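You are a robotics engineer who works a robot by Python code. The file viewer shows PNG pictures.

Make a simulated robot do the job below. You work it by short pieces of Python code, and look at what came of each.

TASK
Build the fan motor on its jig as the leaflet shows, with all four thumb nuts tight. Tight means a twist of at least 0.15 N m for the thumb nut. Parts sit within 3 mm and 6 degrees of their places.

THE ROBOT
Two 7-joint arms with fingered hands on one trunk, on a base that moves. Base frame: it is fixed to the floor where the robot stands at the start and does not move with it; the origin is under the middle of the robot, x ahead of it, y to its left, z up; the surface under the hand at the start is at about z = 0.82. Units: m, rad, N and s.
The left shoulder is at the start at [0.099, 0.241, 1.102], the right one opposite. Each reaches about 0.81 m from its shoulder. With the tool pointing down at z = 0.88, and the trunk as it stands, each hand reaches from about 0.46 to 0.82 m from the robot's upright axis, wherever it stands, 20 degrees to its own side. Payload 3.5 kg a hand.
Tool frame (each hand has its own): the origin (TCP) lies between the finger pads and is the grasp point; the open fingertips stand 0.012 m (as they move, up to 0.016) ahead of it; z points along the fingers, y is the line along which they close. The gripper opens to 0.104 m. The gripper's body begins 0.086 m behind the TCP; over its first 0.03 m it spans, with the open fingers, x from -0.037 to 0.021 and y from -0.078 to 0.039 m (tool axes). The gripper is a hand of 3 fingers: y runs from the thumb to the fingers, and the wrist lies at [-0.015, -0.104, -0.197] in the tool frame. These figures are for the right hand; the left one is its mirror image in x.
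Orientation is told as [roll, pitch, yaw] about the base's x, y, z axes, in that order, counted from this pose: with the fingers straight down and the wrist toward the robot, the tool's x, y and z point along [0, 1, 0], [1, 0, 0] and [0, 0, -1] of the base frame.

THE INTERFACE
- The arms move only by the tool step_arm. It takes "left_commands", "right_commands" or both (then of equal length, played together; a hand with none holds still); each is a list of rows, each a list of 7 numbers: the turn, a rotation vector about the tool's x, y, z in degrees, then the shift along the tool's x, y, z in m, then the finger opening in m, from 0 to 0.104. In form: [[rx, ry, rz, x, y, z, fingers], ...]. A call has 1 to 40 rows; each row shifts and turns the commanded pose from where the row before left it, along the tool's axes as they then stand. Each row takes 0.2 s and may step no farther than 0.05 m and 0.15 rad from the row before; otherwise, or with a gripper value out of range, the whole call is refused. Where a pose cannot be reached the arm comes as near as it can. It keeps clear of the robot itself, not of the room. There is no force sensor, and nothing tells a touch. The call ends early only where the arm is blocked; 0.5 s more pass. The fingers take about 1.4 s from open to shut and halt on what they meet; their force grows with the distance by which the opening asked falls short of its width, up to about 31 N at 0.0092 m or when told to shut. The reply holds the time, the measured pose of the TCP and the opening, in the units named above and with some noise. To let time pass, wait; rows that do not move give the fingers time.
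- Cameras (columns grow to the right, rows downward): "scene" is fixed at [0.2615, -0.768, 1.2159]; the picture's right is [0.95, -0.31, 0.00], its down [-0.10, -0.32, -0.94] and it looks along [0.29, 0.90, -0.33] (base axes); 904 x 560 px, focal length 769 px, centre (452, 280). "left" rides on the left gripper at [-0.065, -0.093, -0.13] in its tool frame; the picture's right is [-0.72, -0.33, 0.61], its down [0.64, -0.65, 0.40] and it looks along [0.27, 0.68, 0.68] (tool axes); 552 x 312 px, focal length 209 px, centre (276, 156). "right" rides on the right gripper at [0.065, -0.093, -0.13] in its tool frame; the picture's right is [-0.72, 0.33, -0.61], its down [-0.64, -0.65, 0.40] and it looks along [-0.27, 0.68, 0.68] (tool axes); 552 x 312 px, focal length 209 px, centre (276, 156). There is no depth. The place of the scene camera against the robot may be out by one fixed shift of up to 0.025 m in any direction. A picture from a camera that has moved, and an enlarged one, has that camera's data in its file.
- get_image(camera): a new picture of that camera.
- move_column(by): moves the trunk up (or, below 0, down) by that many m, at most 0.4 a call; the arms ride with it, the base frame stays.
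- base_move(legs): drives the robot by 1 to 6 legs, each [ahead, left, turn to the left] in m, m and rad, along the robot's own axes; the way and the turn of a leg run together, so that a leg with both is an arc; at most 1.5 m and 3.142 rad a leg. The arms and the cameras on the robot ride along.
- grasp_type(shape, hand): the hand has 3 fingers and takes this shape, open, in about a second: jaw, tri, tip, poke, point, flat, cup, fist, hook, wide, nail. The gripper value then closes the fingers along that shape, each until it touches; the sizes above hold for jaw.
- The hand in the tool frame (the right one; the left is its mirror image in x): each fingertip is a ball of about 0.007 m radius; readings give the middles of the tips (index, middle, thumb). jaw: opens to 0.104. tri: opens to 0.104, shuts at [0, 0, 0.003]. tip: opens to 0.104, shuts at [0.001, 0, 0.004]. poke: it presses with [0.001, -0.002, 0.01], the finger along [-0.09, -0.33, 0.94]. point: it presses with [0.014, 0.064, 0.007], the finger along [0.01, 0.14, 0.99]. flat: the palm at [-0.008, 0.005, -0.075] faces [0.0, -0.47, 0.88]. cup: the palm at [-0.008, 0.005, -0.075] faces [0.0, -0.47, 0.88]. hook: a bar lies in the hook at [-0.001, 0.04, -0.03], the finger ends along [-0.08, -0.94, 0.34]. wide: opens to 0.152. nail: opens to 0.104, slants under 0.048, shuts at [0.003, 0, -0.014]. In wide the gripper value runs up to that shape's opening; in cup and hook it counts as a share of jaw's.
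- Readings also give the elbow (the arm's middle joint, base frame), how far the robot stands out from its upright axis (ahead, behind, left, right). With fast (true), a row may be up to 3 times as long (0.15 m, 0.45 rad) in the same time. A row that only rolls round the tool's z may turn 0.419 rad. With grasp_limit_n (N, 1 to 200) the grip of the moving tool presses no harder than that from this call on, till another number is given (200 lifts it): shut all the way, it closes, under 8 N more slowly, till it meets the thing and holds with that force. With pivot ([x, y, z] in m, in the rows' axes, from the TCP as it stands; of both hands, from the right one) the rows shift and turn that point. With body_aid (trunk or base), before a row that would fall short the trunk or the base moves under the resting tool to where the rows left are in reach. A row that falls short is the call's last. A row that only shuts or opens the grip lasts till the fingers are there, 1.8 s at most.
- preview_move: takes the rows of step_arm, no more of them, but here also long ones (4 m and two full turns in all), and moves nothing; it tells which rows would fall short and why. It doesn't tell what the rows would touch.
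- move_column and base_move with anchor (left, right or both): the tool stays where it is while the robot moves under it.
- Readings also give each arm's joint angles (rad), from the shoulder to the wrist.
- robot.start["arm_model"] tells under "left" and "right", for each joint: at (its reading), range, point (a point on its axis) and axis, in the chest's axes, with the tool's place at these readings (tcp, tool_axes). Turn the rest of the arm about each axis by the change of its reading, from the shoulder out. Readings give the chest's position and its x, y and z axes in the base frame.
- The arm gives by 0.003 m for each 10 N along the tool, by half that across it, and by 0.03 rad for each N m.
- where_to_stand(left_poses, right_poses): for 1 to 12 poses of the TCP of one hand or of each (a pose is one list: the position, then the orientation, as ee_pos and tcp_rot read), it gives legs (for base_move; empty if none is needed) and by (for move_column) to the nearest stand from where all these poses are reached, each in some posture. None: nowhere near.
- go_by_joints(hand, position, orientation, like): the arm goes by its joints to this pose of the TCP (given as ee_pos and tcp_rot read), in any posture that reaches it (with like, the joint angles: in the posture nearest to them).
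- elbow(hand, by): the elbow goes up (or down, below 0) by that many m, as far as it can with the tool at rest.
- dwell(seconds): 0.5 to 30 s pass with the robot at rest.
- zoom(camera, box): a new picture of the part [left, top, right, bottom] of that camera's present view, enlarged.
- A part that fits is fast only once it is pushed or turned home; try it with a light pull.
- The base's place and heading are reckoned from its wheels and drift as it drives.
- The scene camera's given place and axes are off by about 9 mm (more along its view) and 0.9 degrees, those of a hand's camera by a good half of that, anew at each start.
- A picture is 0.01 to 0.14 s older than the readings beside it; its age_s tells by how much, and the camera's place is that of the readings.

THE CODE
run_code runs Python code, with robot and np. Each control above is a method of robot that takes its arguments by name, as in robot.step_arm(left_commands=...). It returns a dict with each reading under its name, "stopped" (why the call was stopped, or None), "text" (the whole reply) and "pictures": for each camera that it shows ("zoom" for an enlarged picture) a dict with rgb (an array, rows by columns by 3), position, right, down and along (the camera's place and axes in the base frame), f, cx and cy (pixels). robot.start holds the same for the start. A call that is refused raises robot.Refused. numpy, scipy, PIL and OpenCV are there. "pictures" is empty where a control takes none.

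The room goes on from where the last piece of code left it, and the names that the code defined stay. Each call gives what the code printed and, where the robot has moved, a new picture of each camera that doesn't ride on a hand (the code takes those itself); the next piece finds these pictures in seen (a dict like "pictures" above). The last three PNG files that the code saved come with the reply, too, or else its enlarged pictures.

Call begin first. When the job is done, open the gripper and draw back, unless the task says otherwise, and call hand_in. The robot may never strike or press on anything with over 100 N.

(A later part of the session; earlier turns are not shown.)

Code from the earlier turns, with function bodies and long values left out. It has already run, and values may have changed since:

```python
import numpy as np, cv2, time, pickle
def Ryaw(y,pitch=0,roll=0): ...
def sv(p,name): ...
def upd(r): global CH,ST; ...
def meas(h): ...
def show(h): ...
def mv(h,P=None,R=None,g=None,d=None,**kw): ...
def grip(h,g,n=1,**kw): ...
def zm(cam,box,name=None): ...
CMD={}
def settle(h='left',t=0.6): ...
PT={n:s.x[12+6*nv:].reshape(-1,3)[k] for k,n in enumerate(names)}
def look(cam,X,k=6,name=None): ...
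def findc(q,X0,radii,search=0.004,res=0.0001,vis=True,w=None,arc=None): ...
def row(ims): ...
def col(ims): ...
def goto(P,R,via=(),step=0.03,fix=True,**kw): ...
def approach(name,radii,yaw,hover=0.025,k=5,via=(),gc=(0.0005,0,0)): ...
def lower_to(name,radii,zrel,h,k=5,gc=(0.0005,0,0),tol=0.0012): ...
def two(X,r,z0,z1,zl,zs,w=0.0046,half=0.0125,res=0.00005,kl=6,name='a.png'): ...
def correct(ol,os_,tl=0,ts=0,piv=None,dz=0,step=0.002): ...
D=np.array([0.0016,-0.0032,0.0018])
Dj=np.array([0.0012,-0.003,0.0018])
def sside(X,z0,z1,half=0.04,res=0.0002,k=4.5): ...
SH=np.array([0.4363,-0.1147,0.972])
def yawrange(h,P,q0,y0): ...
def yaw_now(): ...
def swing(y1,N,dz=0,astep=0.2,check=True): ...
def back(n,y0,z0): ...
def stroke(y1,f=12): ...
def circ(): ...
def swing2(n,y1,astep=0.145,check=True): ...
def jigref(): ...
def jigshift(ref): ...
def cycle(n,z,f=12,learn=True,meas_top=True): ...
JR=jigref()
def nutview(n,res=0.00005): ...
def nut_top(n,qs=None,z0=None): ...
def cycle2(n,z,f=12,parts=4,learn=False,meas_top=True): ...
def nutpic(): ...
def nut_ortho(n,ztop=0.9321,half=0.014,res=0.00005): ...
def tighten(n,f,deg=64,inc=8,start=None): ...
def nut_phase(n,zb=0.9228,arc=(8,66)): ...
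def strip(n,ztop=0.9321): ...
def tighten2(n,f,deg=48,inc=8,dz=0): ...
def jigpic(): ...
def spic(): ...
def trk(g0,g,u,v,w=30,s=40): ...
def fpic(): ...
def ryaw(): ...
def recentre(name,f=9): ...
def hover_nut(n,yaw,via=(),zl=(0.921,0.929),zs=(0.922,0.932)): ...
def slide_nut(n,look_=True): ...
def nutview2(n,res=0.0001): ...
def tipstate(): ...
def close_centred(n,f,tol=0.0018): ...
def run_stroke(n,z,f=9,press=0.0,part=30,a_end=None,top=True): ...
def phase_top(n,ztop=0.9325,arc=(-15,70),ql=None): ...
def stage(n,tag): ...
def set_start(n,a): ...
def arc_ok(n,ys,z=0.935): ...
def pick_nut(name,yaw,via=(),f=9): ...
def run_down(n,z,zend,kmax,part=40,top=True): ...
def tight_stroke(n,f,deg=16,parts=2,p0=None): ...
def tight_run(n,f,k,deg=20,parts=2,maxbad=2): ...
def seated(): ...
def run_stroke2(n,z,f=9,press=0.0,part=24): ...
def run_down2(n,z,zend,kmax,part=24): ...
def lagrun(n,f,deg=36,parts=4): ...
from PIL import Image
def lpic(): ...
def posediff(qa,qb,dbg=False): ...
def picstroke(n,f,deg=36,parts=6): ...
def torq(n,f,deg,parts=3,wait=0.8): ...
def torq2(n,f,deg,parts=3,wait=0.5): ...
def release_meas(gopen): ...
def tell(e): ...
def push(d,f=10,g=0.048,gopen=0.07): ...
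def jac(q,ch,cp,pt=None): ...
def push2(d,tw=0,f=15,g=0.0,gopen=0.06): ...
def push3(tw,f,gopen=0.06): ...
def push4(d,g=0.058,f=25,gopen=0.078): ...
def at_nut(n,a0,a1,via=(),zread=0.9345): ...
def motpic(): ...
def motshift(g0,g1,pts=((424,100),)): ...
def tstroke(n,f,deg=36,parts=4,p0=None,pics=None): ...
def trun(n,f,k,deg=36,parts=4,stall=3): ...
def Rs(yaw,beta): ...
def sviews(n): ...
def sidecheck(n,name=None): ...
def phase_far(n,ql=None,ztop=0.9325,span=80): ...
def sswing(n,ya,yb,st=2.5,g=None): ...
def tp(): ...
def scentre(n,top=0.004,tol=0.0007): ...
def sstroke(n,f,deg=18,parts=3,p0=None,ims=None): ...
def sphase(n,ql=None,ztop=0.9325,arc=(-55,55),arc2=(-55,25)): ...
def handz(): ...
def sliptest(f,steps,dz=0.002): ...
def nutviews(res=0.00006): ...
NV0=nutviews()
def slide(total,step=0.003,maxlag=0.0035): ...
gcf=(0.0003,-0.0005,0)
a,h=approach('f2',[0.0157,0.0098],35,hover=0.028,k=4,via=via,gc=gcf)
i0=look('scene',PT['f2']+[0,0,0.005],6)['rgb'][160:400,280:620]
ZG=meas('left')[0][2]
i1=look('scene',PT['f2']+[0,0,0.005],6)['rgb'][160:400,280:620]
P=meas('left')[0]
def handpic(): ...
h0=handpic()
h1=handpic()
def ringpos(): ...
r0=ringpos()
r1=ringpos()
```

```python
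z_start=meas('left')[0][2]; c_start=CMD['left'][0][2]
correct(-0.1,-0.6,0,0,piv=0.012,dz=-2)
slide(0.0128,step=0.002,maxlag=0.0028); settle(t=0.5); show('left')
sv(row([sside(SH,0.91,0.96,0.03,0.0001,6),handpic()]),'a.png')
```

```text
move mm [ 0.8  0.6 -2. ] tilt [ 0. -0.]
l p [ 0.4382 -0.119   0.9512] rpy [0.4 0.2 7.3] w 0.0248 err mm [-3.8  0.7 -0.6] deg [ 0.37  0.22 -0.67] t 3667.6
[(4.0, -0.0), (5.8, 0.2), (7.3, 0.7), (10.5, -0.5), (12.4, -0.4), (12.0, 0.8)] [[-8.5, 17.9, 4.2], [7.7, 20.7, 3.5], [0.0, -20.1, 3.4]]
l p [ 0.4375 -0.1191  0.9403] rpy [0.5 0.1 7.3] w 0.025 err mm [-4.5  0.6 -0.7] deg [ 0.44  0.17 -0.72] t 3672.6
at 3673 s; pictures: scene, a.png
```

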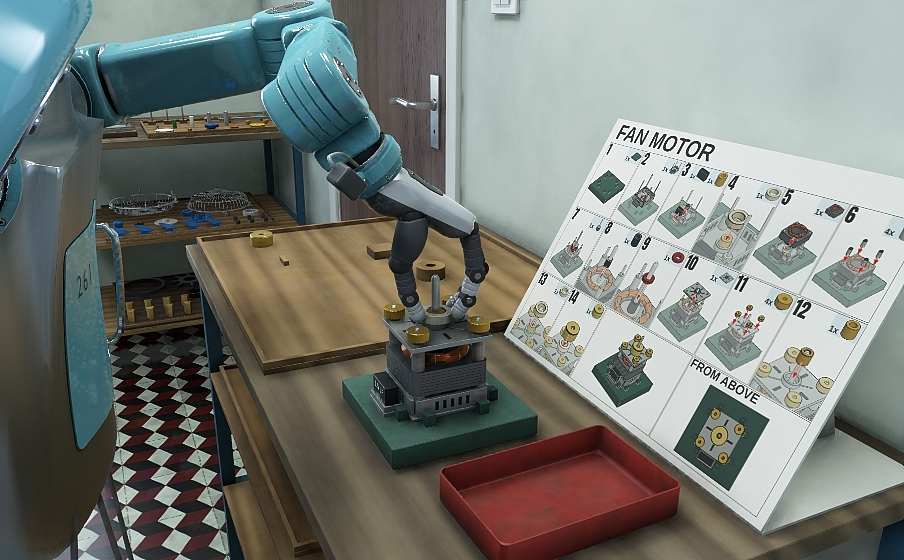

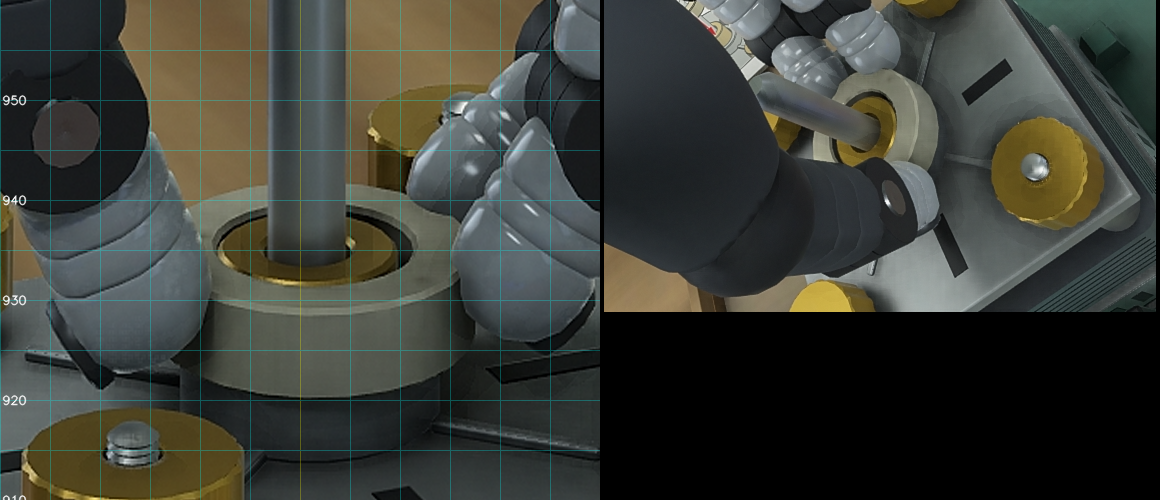

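```python
mv('left',d=[-0.0005,0.0002,-0.001],quiet=True); settle(t=0.5)
i1=sside(SH,0.91,0.96,0.03,0.0001,6)
grip('left',0.04); settle(t=0.5); h1=handpic()
mv('left',d=[0,0,0.06],step=0.008,quiet=True); settle(t=0.5)
sv(col([row([i1,sside(SH,0.91,0.96,0.03,0.0001,6)]),row([h1,look('left',np.r_[SH[:2],0.93]+Dj,6)['rgb']])]),'a.png')
```

```text
at 3678 s; pictures: scene, a.png
```

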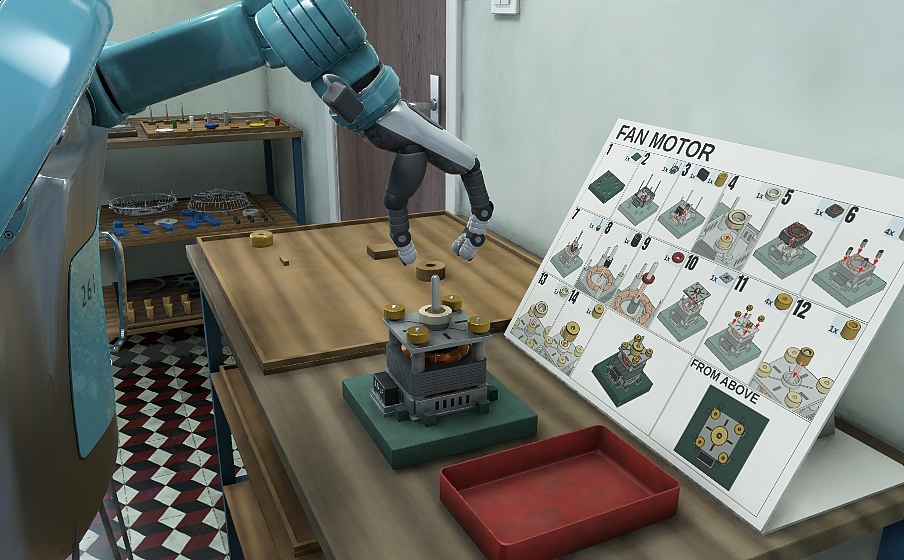

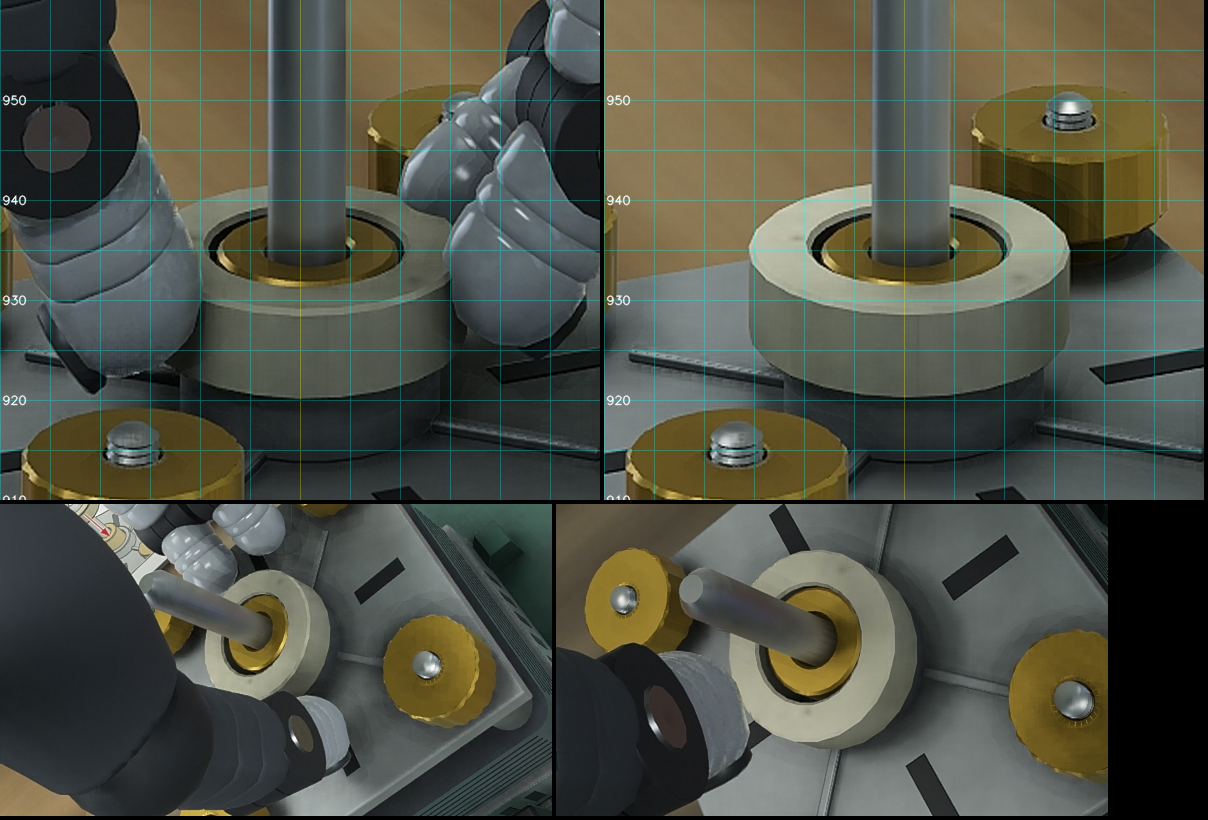

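```python
mv('left',d=[0,0,0.025],quiet=True); grip('left',0.054)
gcc=(0.0003,-0.0005,0)
via=[(np.array([0.48,0.15,1.02]),Ryaw(10)),(np.array([0.47,0.40,0.96]),Ryaw(20))]
a,h=approach('cap',[0.018,0.005],30,hover=0.022,k=4,via=via,gc=gcc)
a2=lower_to('cap',[0.018,0.005],-0.0015,h,k=4,gc=gcc,tol=0.0008); show('left')
grip('left',0.0,grasp_limit_n=9); settle(t=0.5); print((np.array(ST['left_fingertips'])*1000).round(1).tolist(),circ()); ZG=meas('left')[0][2]; print(ZG)
mv('left',d=[0,0,0.02],step=0.005,quiet=True); settle(t=1.0); print((np.array(ST['left_fingertips'])*1000).round(1).tolist())
P=meas('left')[0]
sv(col([a2,row([handpic(),look('scene',P-D-[0,0,0.008],6)['rgb'][120:432,200:700]])]),'a.png')
```

```text
l p [0.3215 0.5132 0.9107] rpy [ 0.  -0.3 29.2] w 0.0517 err mm [10.1  3.7  1.2] deg [ 0.14 -0.25 -0.78] t 3686.7
l p [0.3111 0.5086 0.8685] rpy [ 0.  -0.3 29.2] w 0.0517 err mm [-0.3 -0.9 -1. ] deg [ 0.14 -0.25 -0.78] t 3688.4
part-grip mm [  2.1   1.4 -21. ] D [ 3.4 -2.7  1.8]
at grip: part-grip mm [ 3.5 -1.   2.7] D [ 4.1 -2.5  1.8]
l p [0.3146 0.5114 0.8431] rpy [ 0.  -0.2 29.2] w 0.0517 err mm [-1.7  1.3 -4. ] deg [ 0.11 -0.2  -0.78] t 3691.7
[[-8.2, 21.6, 3.6], [8.6, 23.2, 4.4], [-0.4, -23.9, 3.1]] [ 0.0023 -0.      0.    ]
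0.8432
[[-8.2, 21.6, 3.6], [8.6, 23.2, 4.4], [-0.4, -23.9, 3.1]]
at 3696 s; pictures: scene, a.png
```

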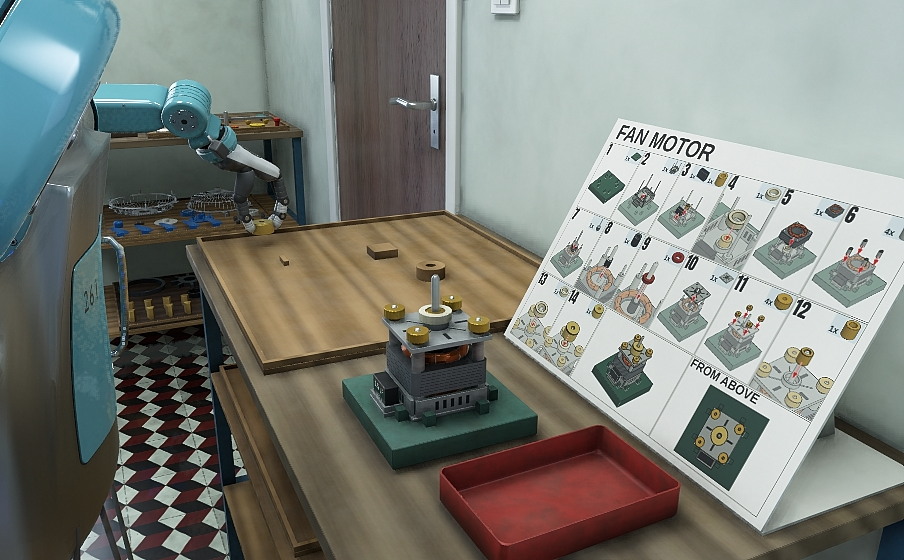

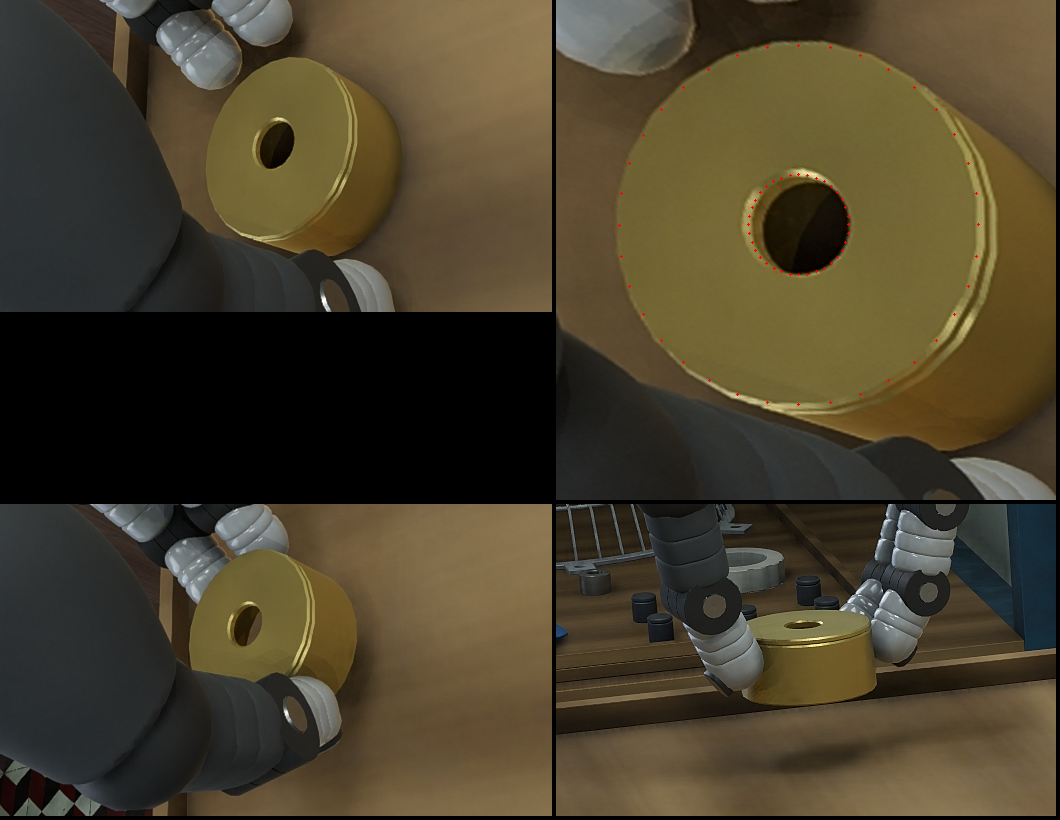

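```python
mv('left',d=[0,0,0.04],step=0.01,quiet=True)
Rg=Ryaw(8); gcp=np.array([0.0015,-0.0003,0])
goto(SH+Dj+[0,0,0.045]-Rg@gcp,Rg,via=[(np.array([0.47,0.40,0.94]),Ryaw(20)),(np.array([0.48,0.12,1.025]),Ryaw(10))],step=0.015,fix=False)
goto(SH+Dj+[0,0,0.0146+0.006]-Rg@gcp,Rg,step=0.006)
print((np.array(ST['left_fingertips'])*1000).round(1).tolist())
two(SH,0.0185,0.955,1.01,(0.945,0.955),(0.945,0.962),w=0.0078,half=0.0225,res=0.00009)
Image.fromarray(handpic()).save('b.png')
```

```text
l p [ 0.4283 -0.121   1.0135] rpy [0.1 0.2 7.1] w 0.0306 err mm [-9.7 -1.9 -5.3] deg [ 0.03  0.18 -0.9 ] t 3708.4
l p [ 0.4362 -0.1191  0.9935] rpy [0.1 0.2 7.1] w 0.0306 err mm [-1.5 -0.6  1.7] deg [ 0.03  0.18 -0.9 ] t 3711.0
[[-8.2, 21.6, 3.6], [8.6, 23.2, 4.4], [-0.4, -23.9, 3.1]]
l rod at 2.38; s rod at 0.73; axis at px 249.99999999999997 and 754.0  mm/px 0.09000000000000001
at 3711 s; pictures: scene, a.png, b.png
```

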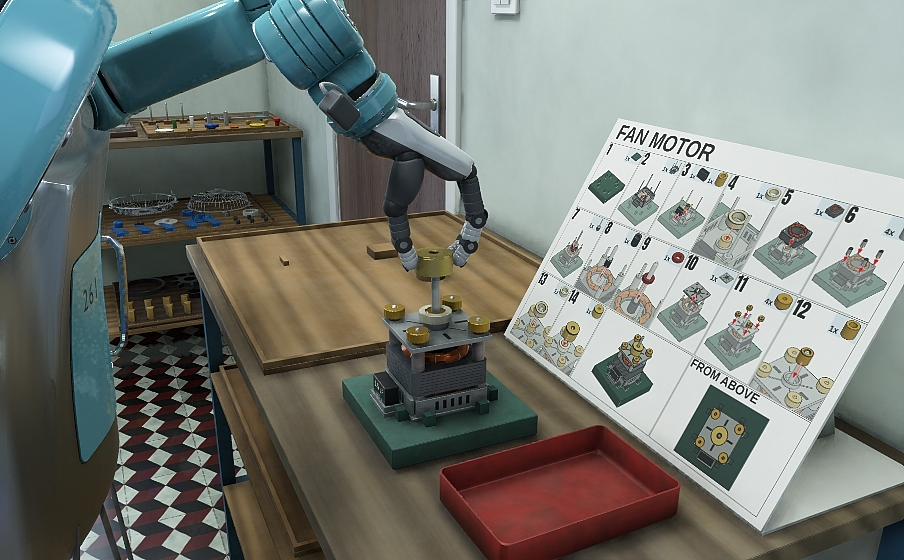

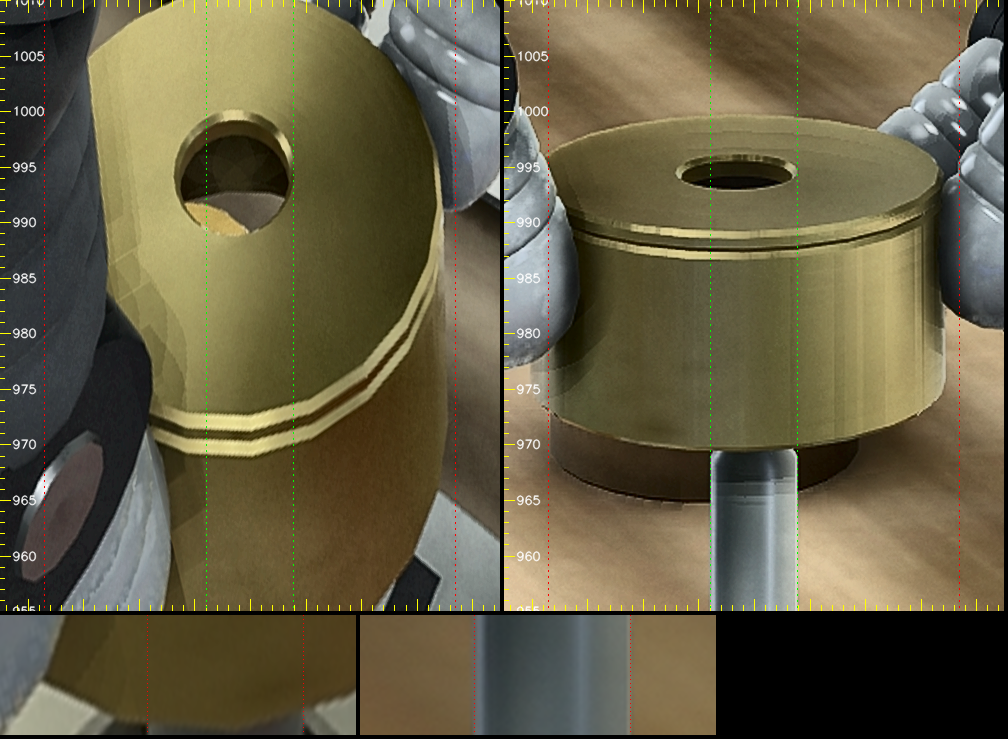

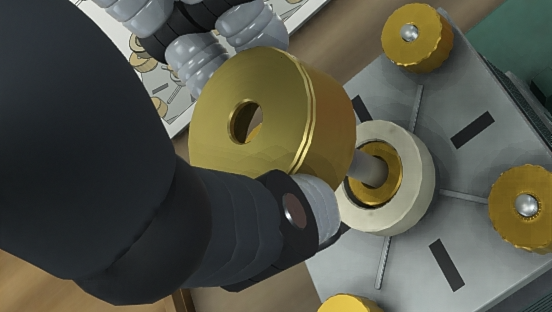

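```python
correct(-1.15,-1.6,-2.0,-0.9,piv=-0.003,dz=-4)
two(SH,0.0185,0.955,1.01,(0.9365,0.9405),(0.945,0.962),w=0.0078,half=0.0225,res=0.00009)
Image.fromarray(handpic()).save('b.png')
```

```text
move mm [ 1.63  0.04 -4.  ] tilt [-0.2  2.5]
l p [ 0.4397 -0.1166  0.9887] rpy [ 2.8 -0.2  7.1] w 0.0306 err mm [0.4 1.8 0.9] deg [ 0.29 -0.08 -0.89] t 3711.9
l rod at 1.48; s rod at 0.73; axis at px 249.99999999999997 and 754.0  mm/px 0.09000000000000001
at 3713 s; pictures: scene, a.png, b.png
```

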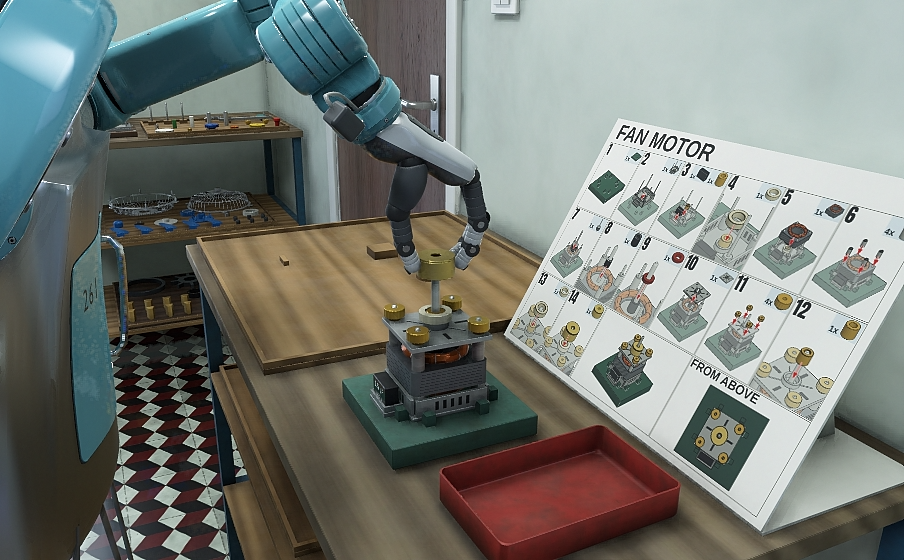

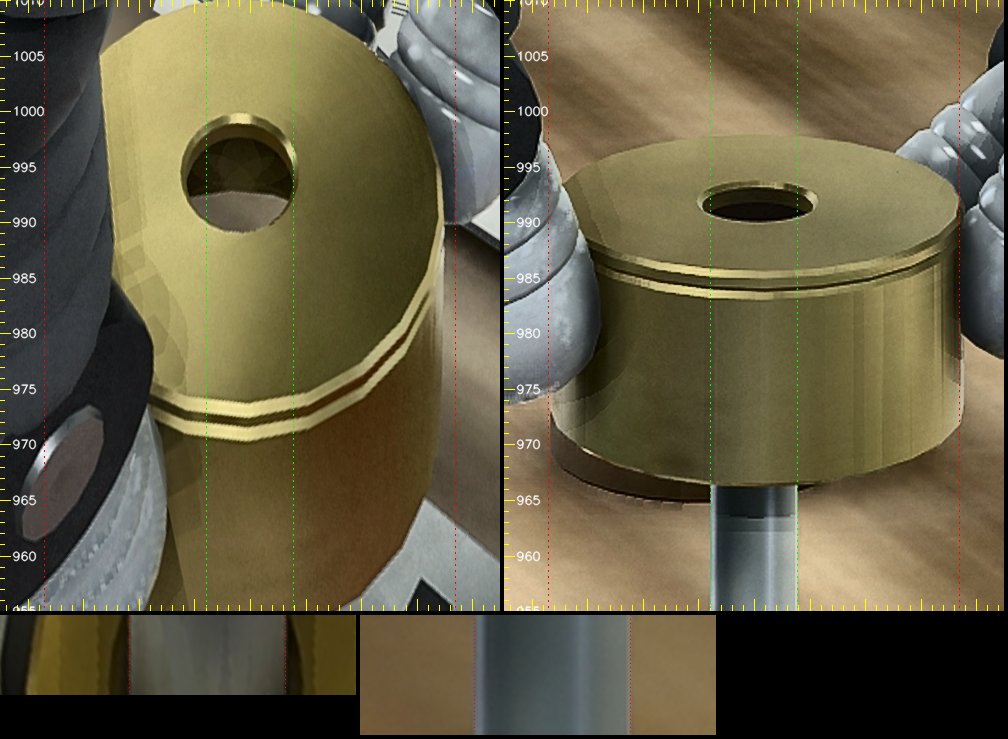

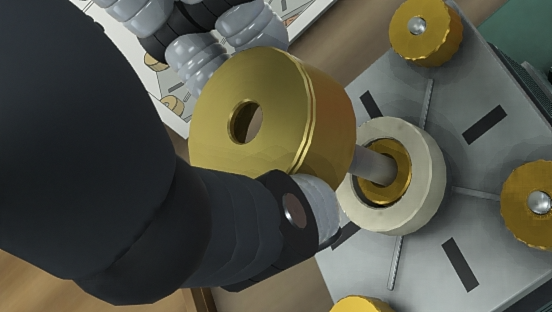

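```python
correct(-0.85,0.3,0,0,piv=0.0,dz=-11)
two(SH,0.0185,0.945,1.0,(0.9365,0.9395),(0.943,0.952),w=0.0078,half=0.0225,res=0.00009)
Image.fromarray(handpic()).save('b.png')
```

```text
move mm [ -0.89  -2.02 -11.  ] tilt [ 0. -0.]
l p [ 0.4378 -0.1199  0.9759] rpy [ 2.8 -0.2  7.1] w 0.0306 err mm [-0.7  0.6 -0.9] deg [ 0.29 -0.08 -0.89] t 3714.4
l rod at -3.58; s rod at 0.88; axis at px 249.99999999999997 and 754.0  mm/px 0.09000000000000001
at 3715 s; pictures: scene, a.png, b.png
```

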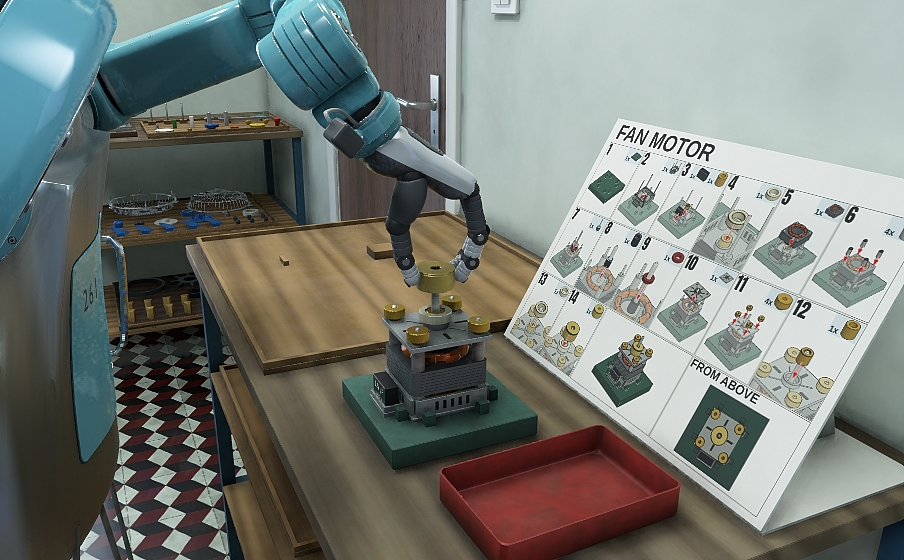

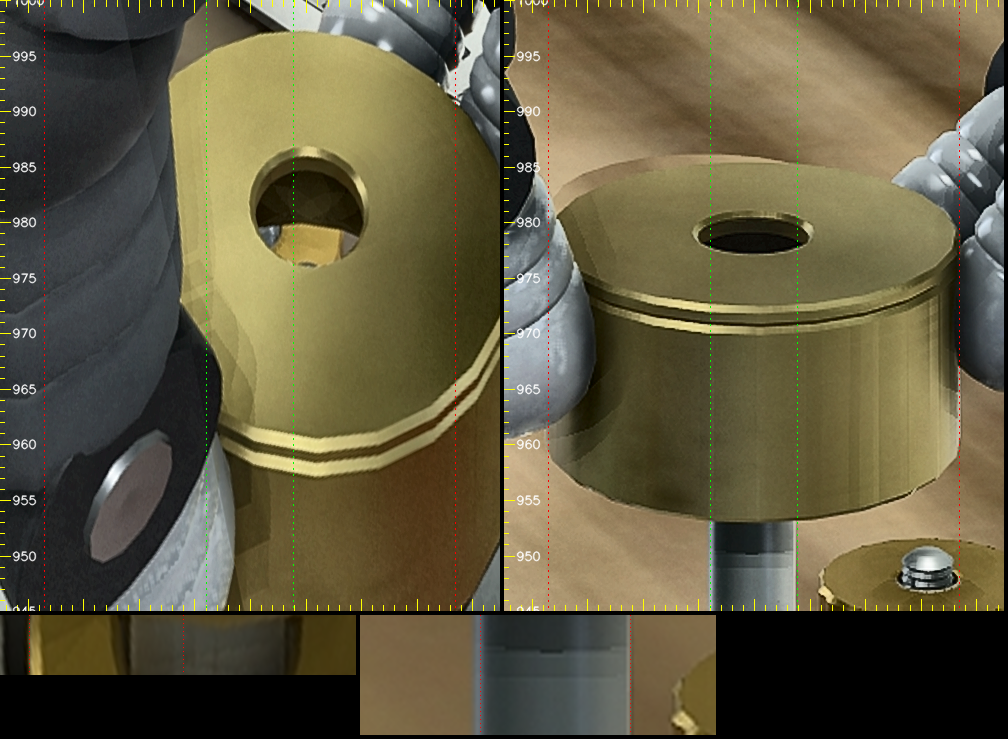

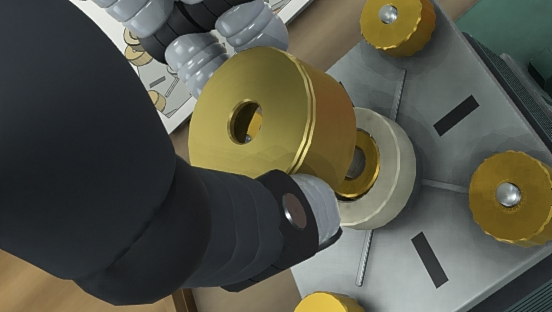

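```python
z_start=meas('left')[0][2]; c_start=CMD['left'][0][2]
slide(0.010,step=0.0025,maxlag=0.003); slide(0.022,step=0.004,maxlag=0.003); settle(t=0.5); show('left')
sv(row([sside(SH,0.91,0.98,0.035,0.00012,6),handpic()]),'a.png')
```

```text
LAG
[(1.9, 0.6), (1.9, 3.1)] [[-8.2, 21.6, 3.6], [8.6, 23.2, 4.4], [-0.4, -23.9, 3.1]]
[(6.2, 2.8), (11.2, 1.8), (15.3, 1.7), (18.9, 2.1), (20.9, 1.1)] [[-8.2, 21.6, 3.6], [8.6, 23.2, 4.4], [-0.4, -23.9, 3.1]]
l p [ 0.4378 -0.1208  0.9548] rpy [ 2.7 -0.3  7.1] w 0.0306 err mm [-0.7 -0.3 -0. ] deg [ 0.24 -0.15 -0.89] t 3721.5
at 3722 s; pictures: scene, a.png
```

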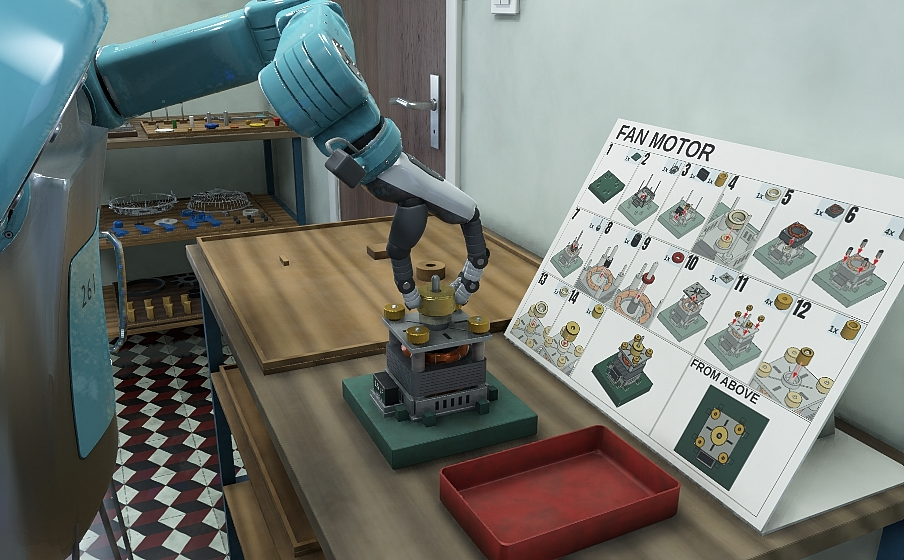

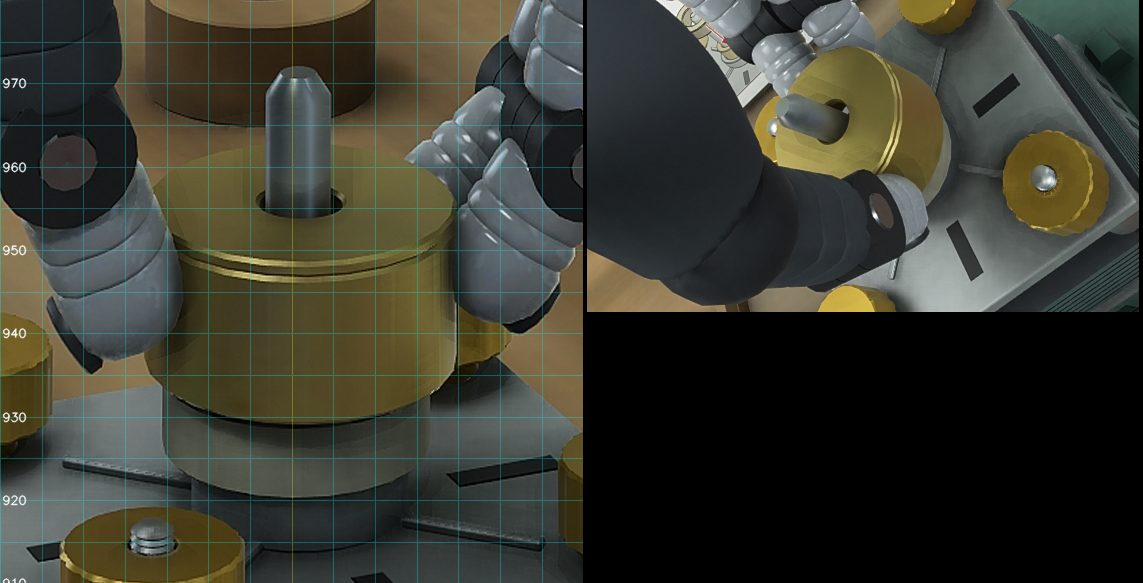

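```python
mv('left',d=[-0.0005,0.0002,0],quiet=True)
z_start=meas('left')[0][2]; c_start=CMD['left'][0][2]
slide(0.008,step=0.002,maxlag=0.003); settle(t=0.5)
i1=sside(SH,0.91,0.98,0.035,0.00012,6)
lag=(c_start-CMD['left'][0][2])-(z_start-meas('left')[0][2])
if lag<0.0025: slide(0.0165,step=0.002,maxlag=0.003); settle(t=0.5)
show('left')
sv(row([i1,sside(SH,0.91,0.98,0.035,0.00012,6)]),'a.png')
```

```text
[(1.5, 0.5), (3.3, 0.7), (4.3, 1.7), (5.7, 2.3)] [[-7.8, 21.3, 1.9], [8.8, 21.5, 3.1], [-0.1, -22.0, 2.8]]
[(9.3, 0.7), (10.6, 1.4), (13.7, 0.3), (14.4, 1.6), (16.4, 0.1)] [[-8.5, 21.0, 4.2], [8.9, 20.2, 3.2], [-0.1, -22.0, 2.8]]
l p [ 0.4381 -0.1203  0.9388] rpy [ 2.8 -0.3  7. ] w 0.0261 err mm [ 0.1 -0.   0.5] deg [ 0.36 -0.13 -0.95] t 3729.4
at 3729 s; pictures: scene, a.png
```

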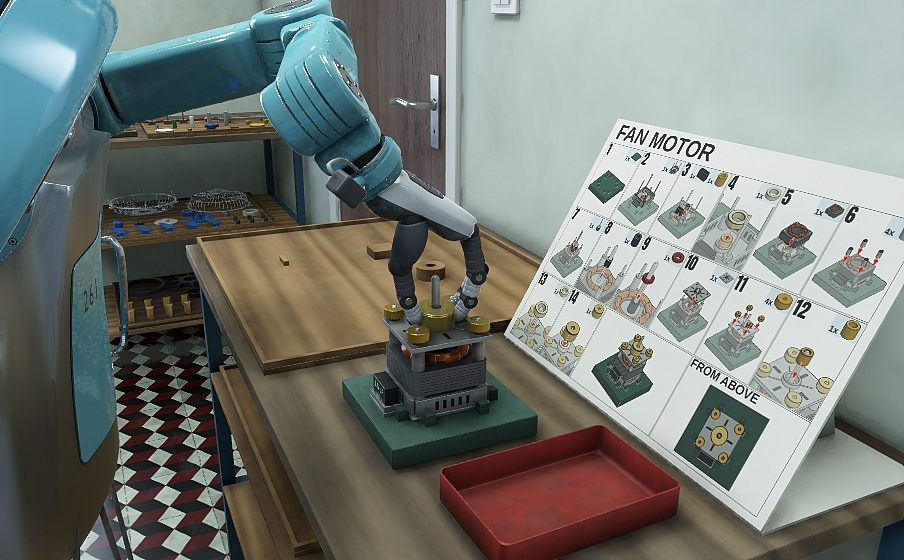

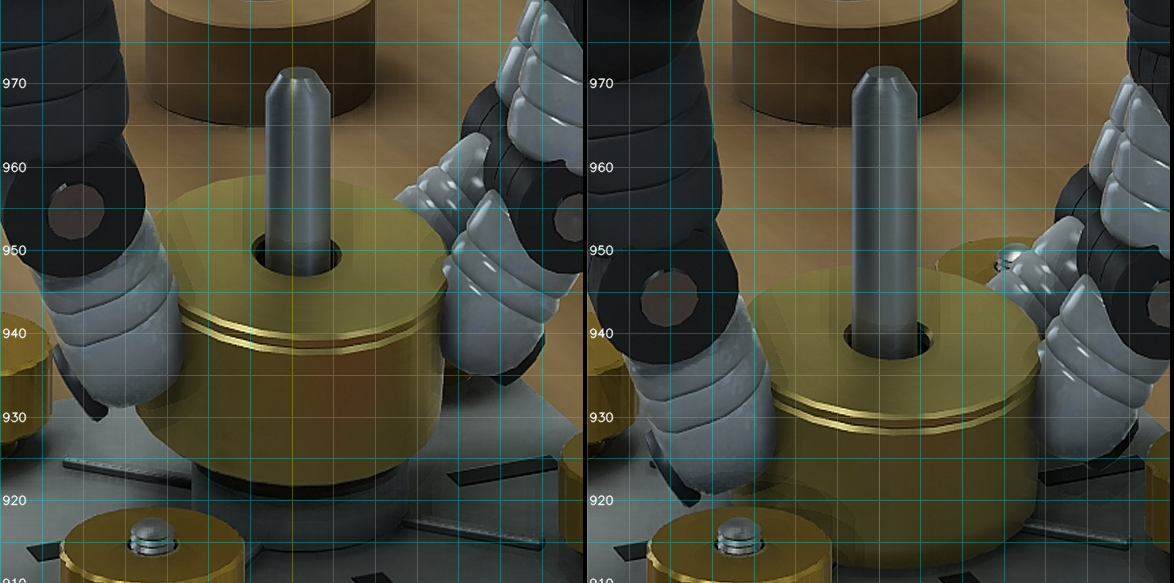

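```python
grip('left',0.046); settle(t=1.0)
i1=sside(SH,0.905,0.975,0.035,0.00012,6); h1=handpic()
mv('left',d=[0,0,0.06],step=0.008,quiet=True); settle(t=0.5)
sv(col([row([i1,sside(SH,0.905,0.975,0.035,0.00012,6)]),row([h1,look('left',np.r_[SH[:2],0.93]+Dj,5)['rgb']])]),'a.png')
```

```text
at 3734 s; pictures: scene, a.png
```

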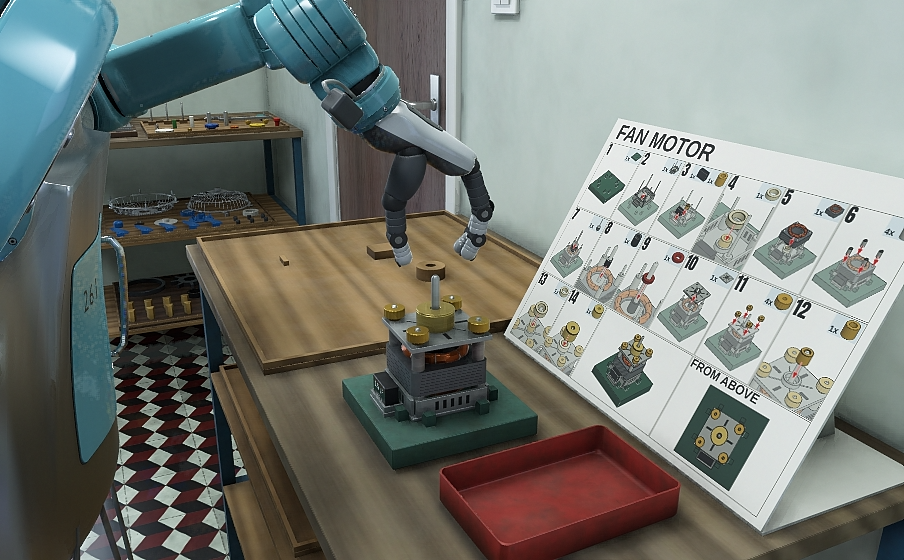

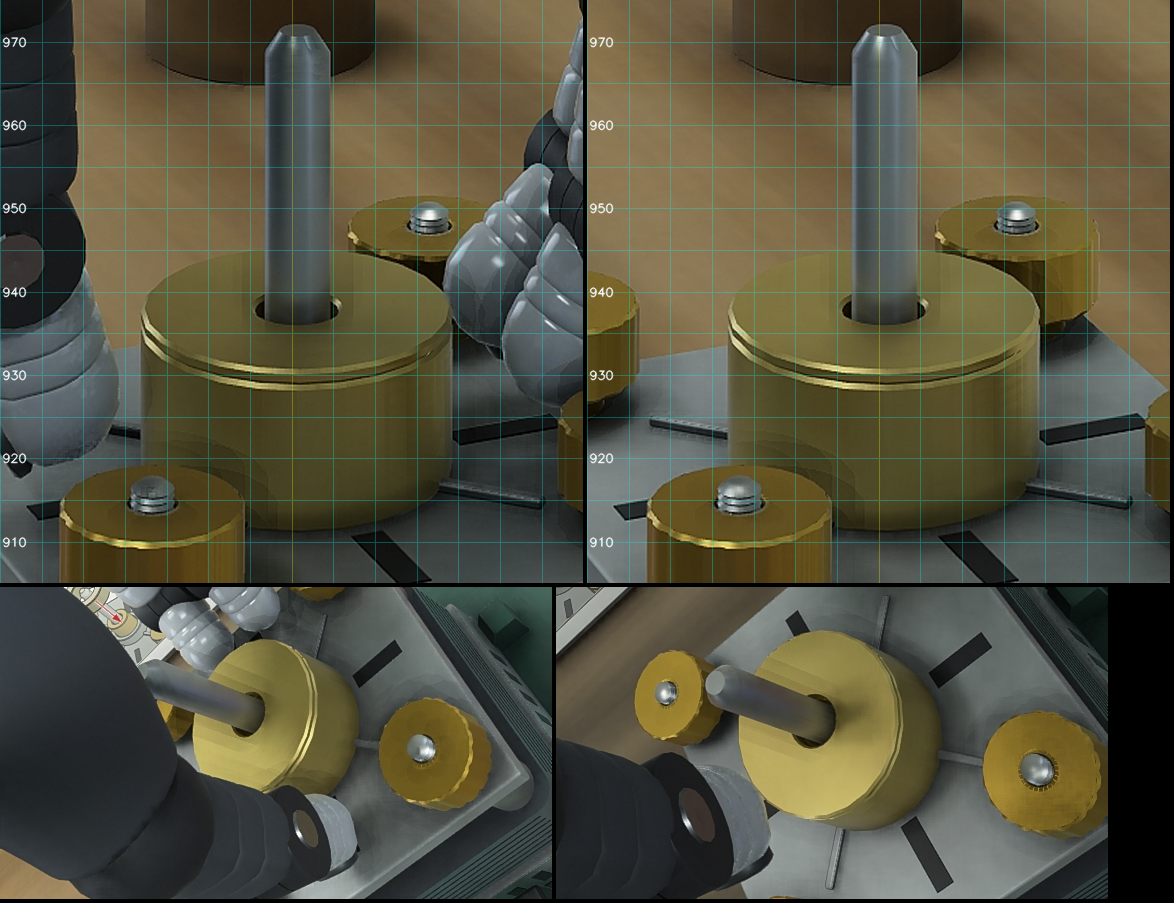

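```python
mv('left',d=[0,0,0.04],quiet=True)
goto(np.array([0.42,-0.06,1.07]),Ryaw(8),fix=False)
ltop=look('left',np.r_[SH[:2],0.90]+Dj,2.6)['rgb']
goto(np.array([0.45,0.22,1.08]),Ryaw(8),fix=False); grip('left',0.104)
NV1=nutviews(); sv(col([row(NV0),row(NV1)]),'a.png')
m=np.asarray(zm('scene',[330,265,550,475])['rgb']); lf=np.asarray(zm('scene',[580,320,790,480])['rgb'])
sv(col([m,lf]),'b.png'); sv(ltop,'c.png')
print(seated(),jigshift(JR))
```

```text
l p [ 0.4194 -0.0593  1.0701] rpy [0.2 0.1 7. ] w 0.0438 err mm [-0.6  0.7  0.1] deg [ 0.22  0.09 -0.95] t 3736.6
l p [0.453  0.2188 1.0823] rpy [0.3 0.1 7. ] w 0.0438 err mm [ 3.  -1.2  2.3] deg [ 0.28  0.09 -0.95] t 3739.5
True [(1, 1), (0, 0)]
at 3741 s; pictures: scene, a.png, b.png, c.png
```

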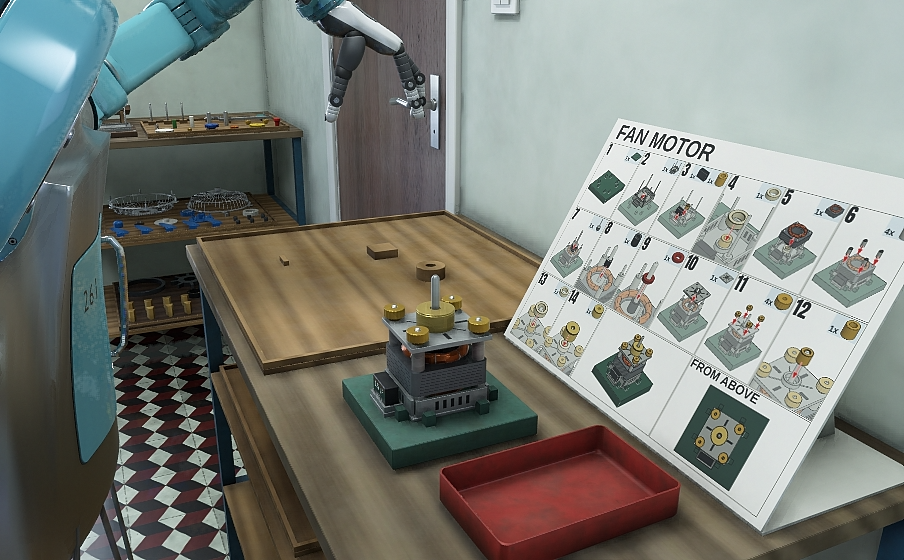

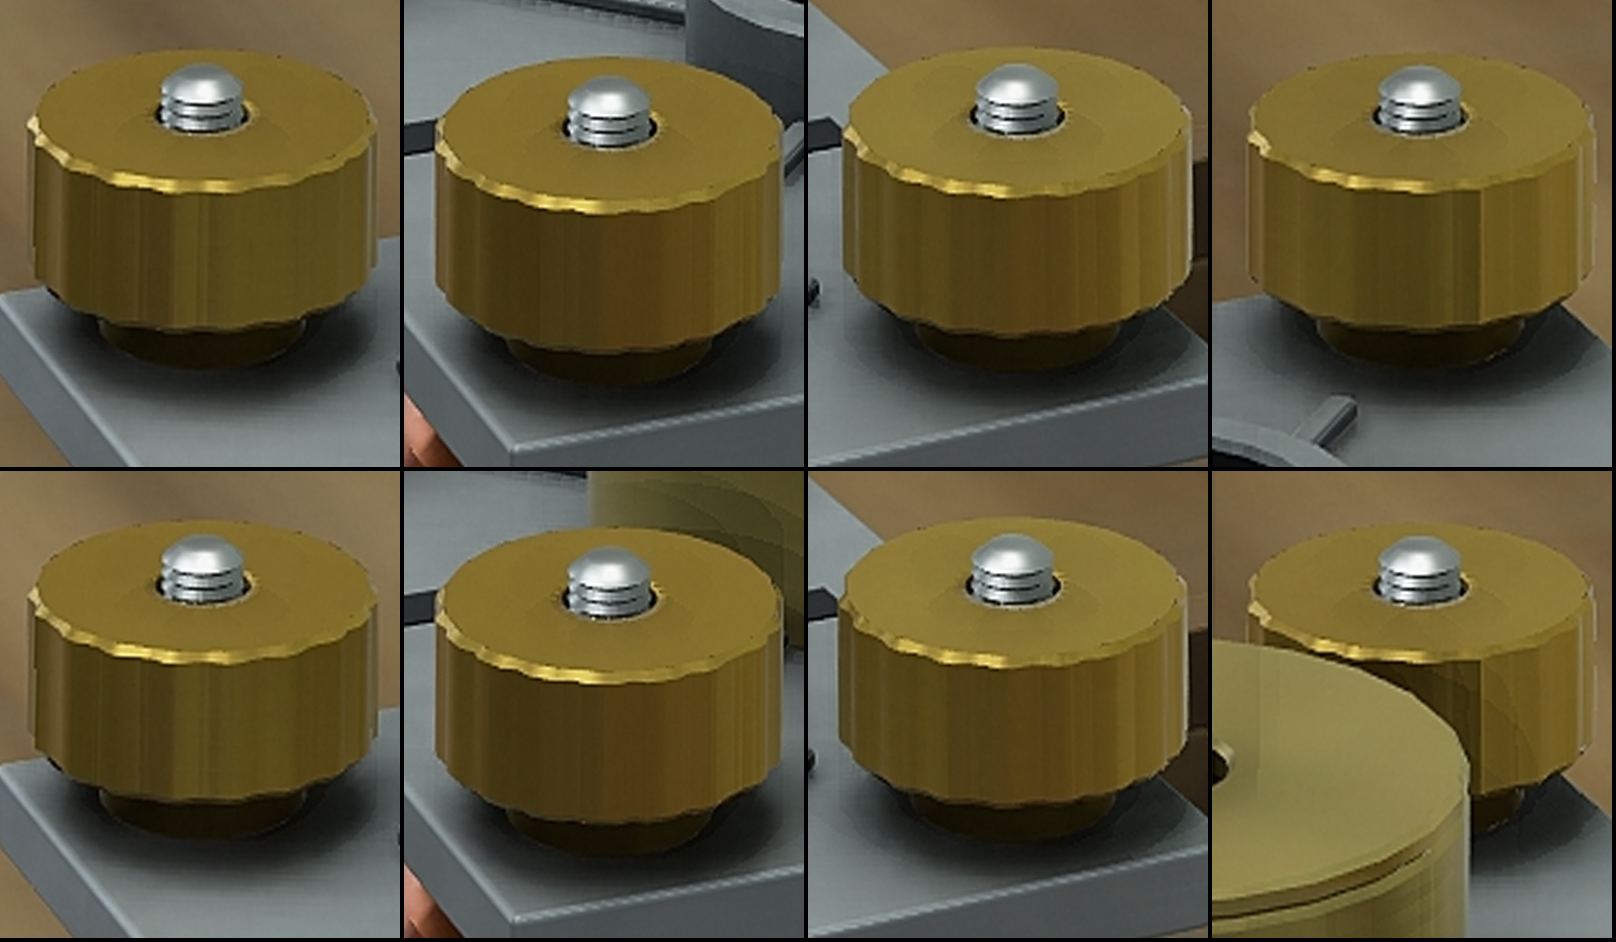

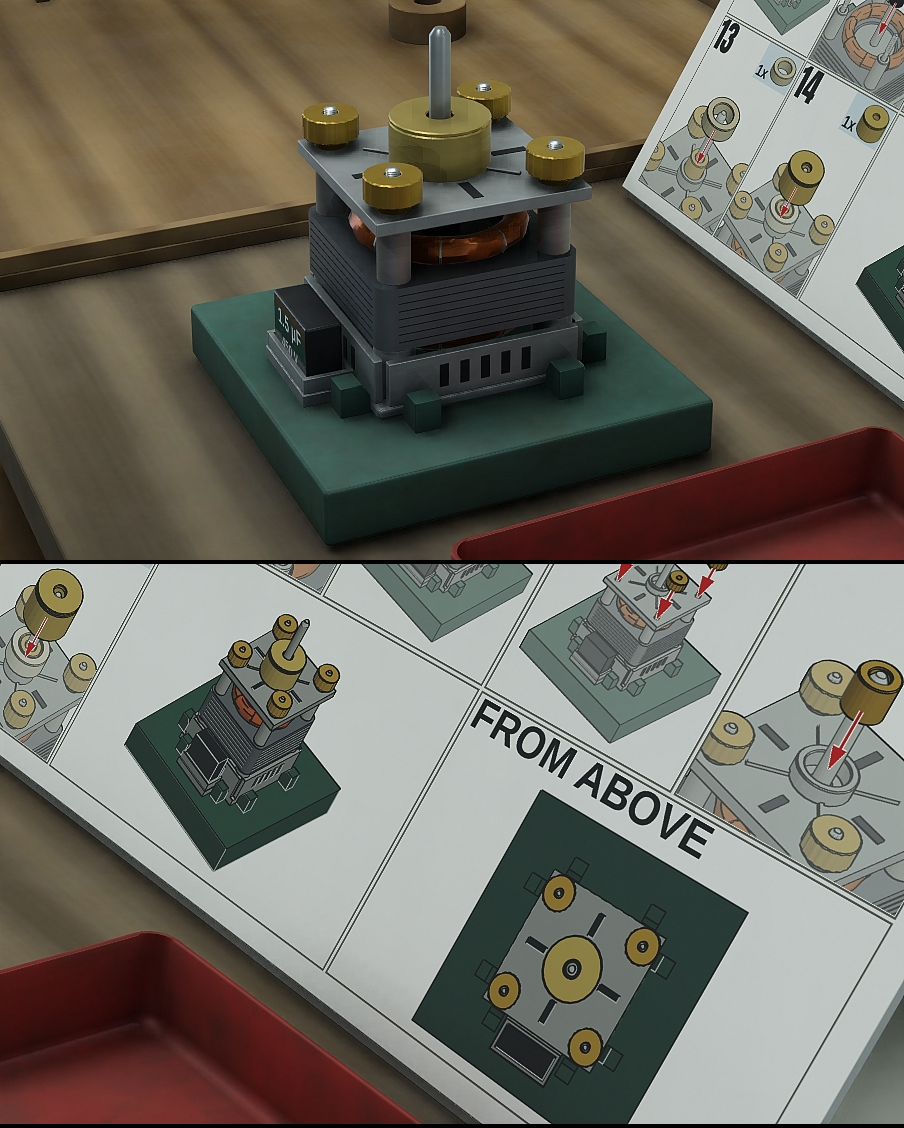

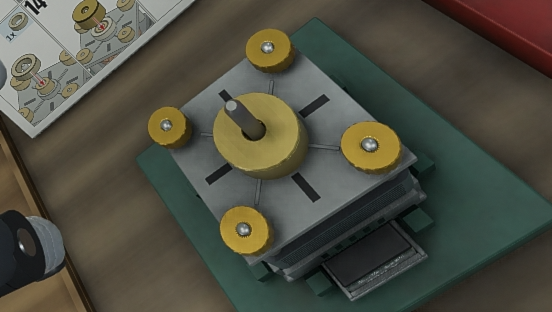

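Request:
hand_in()

```text
Handed in.
```

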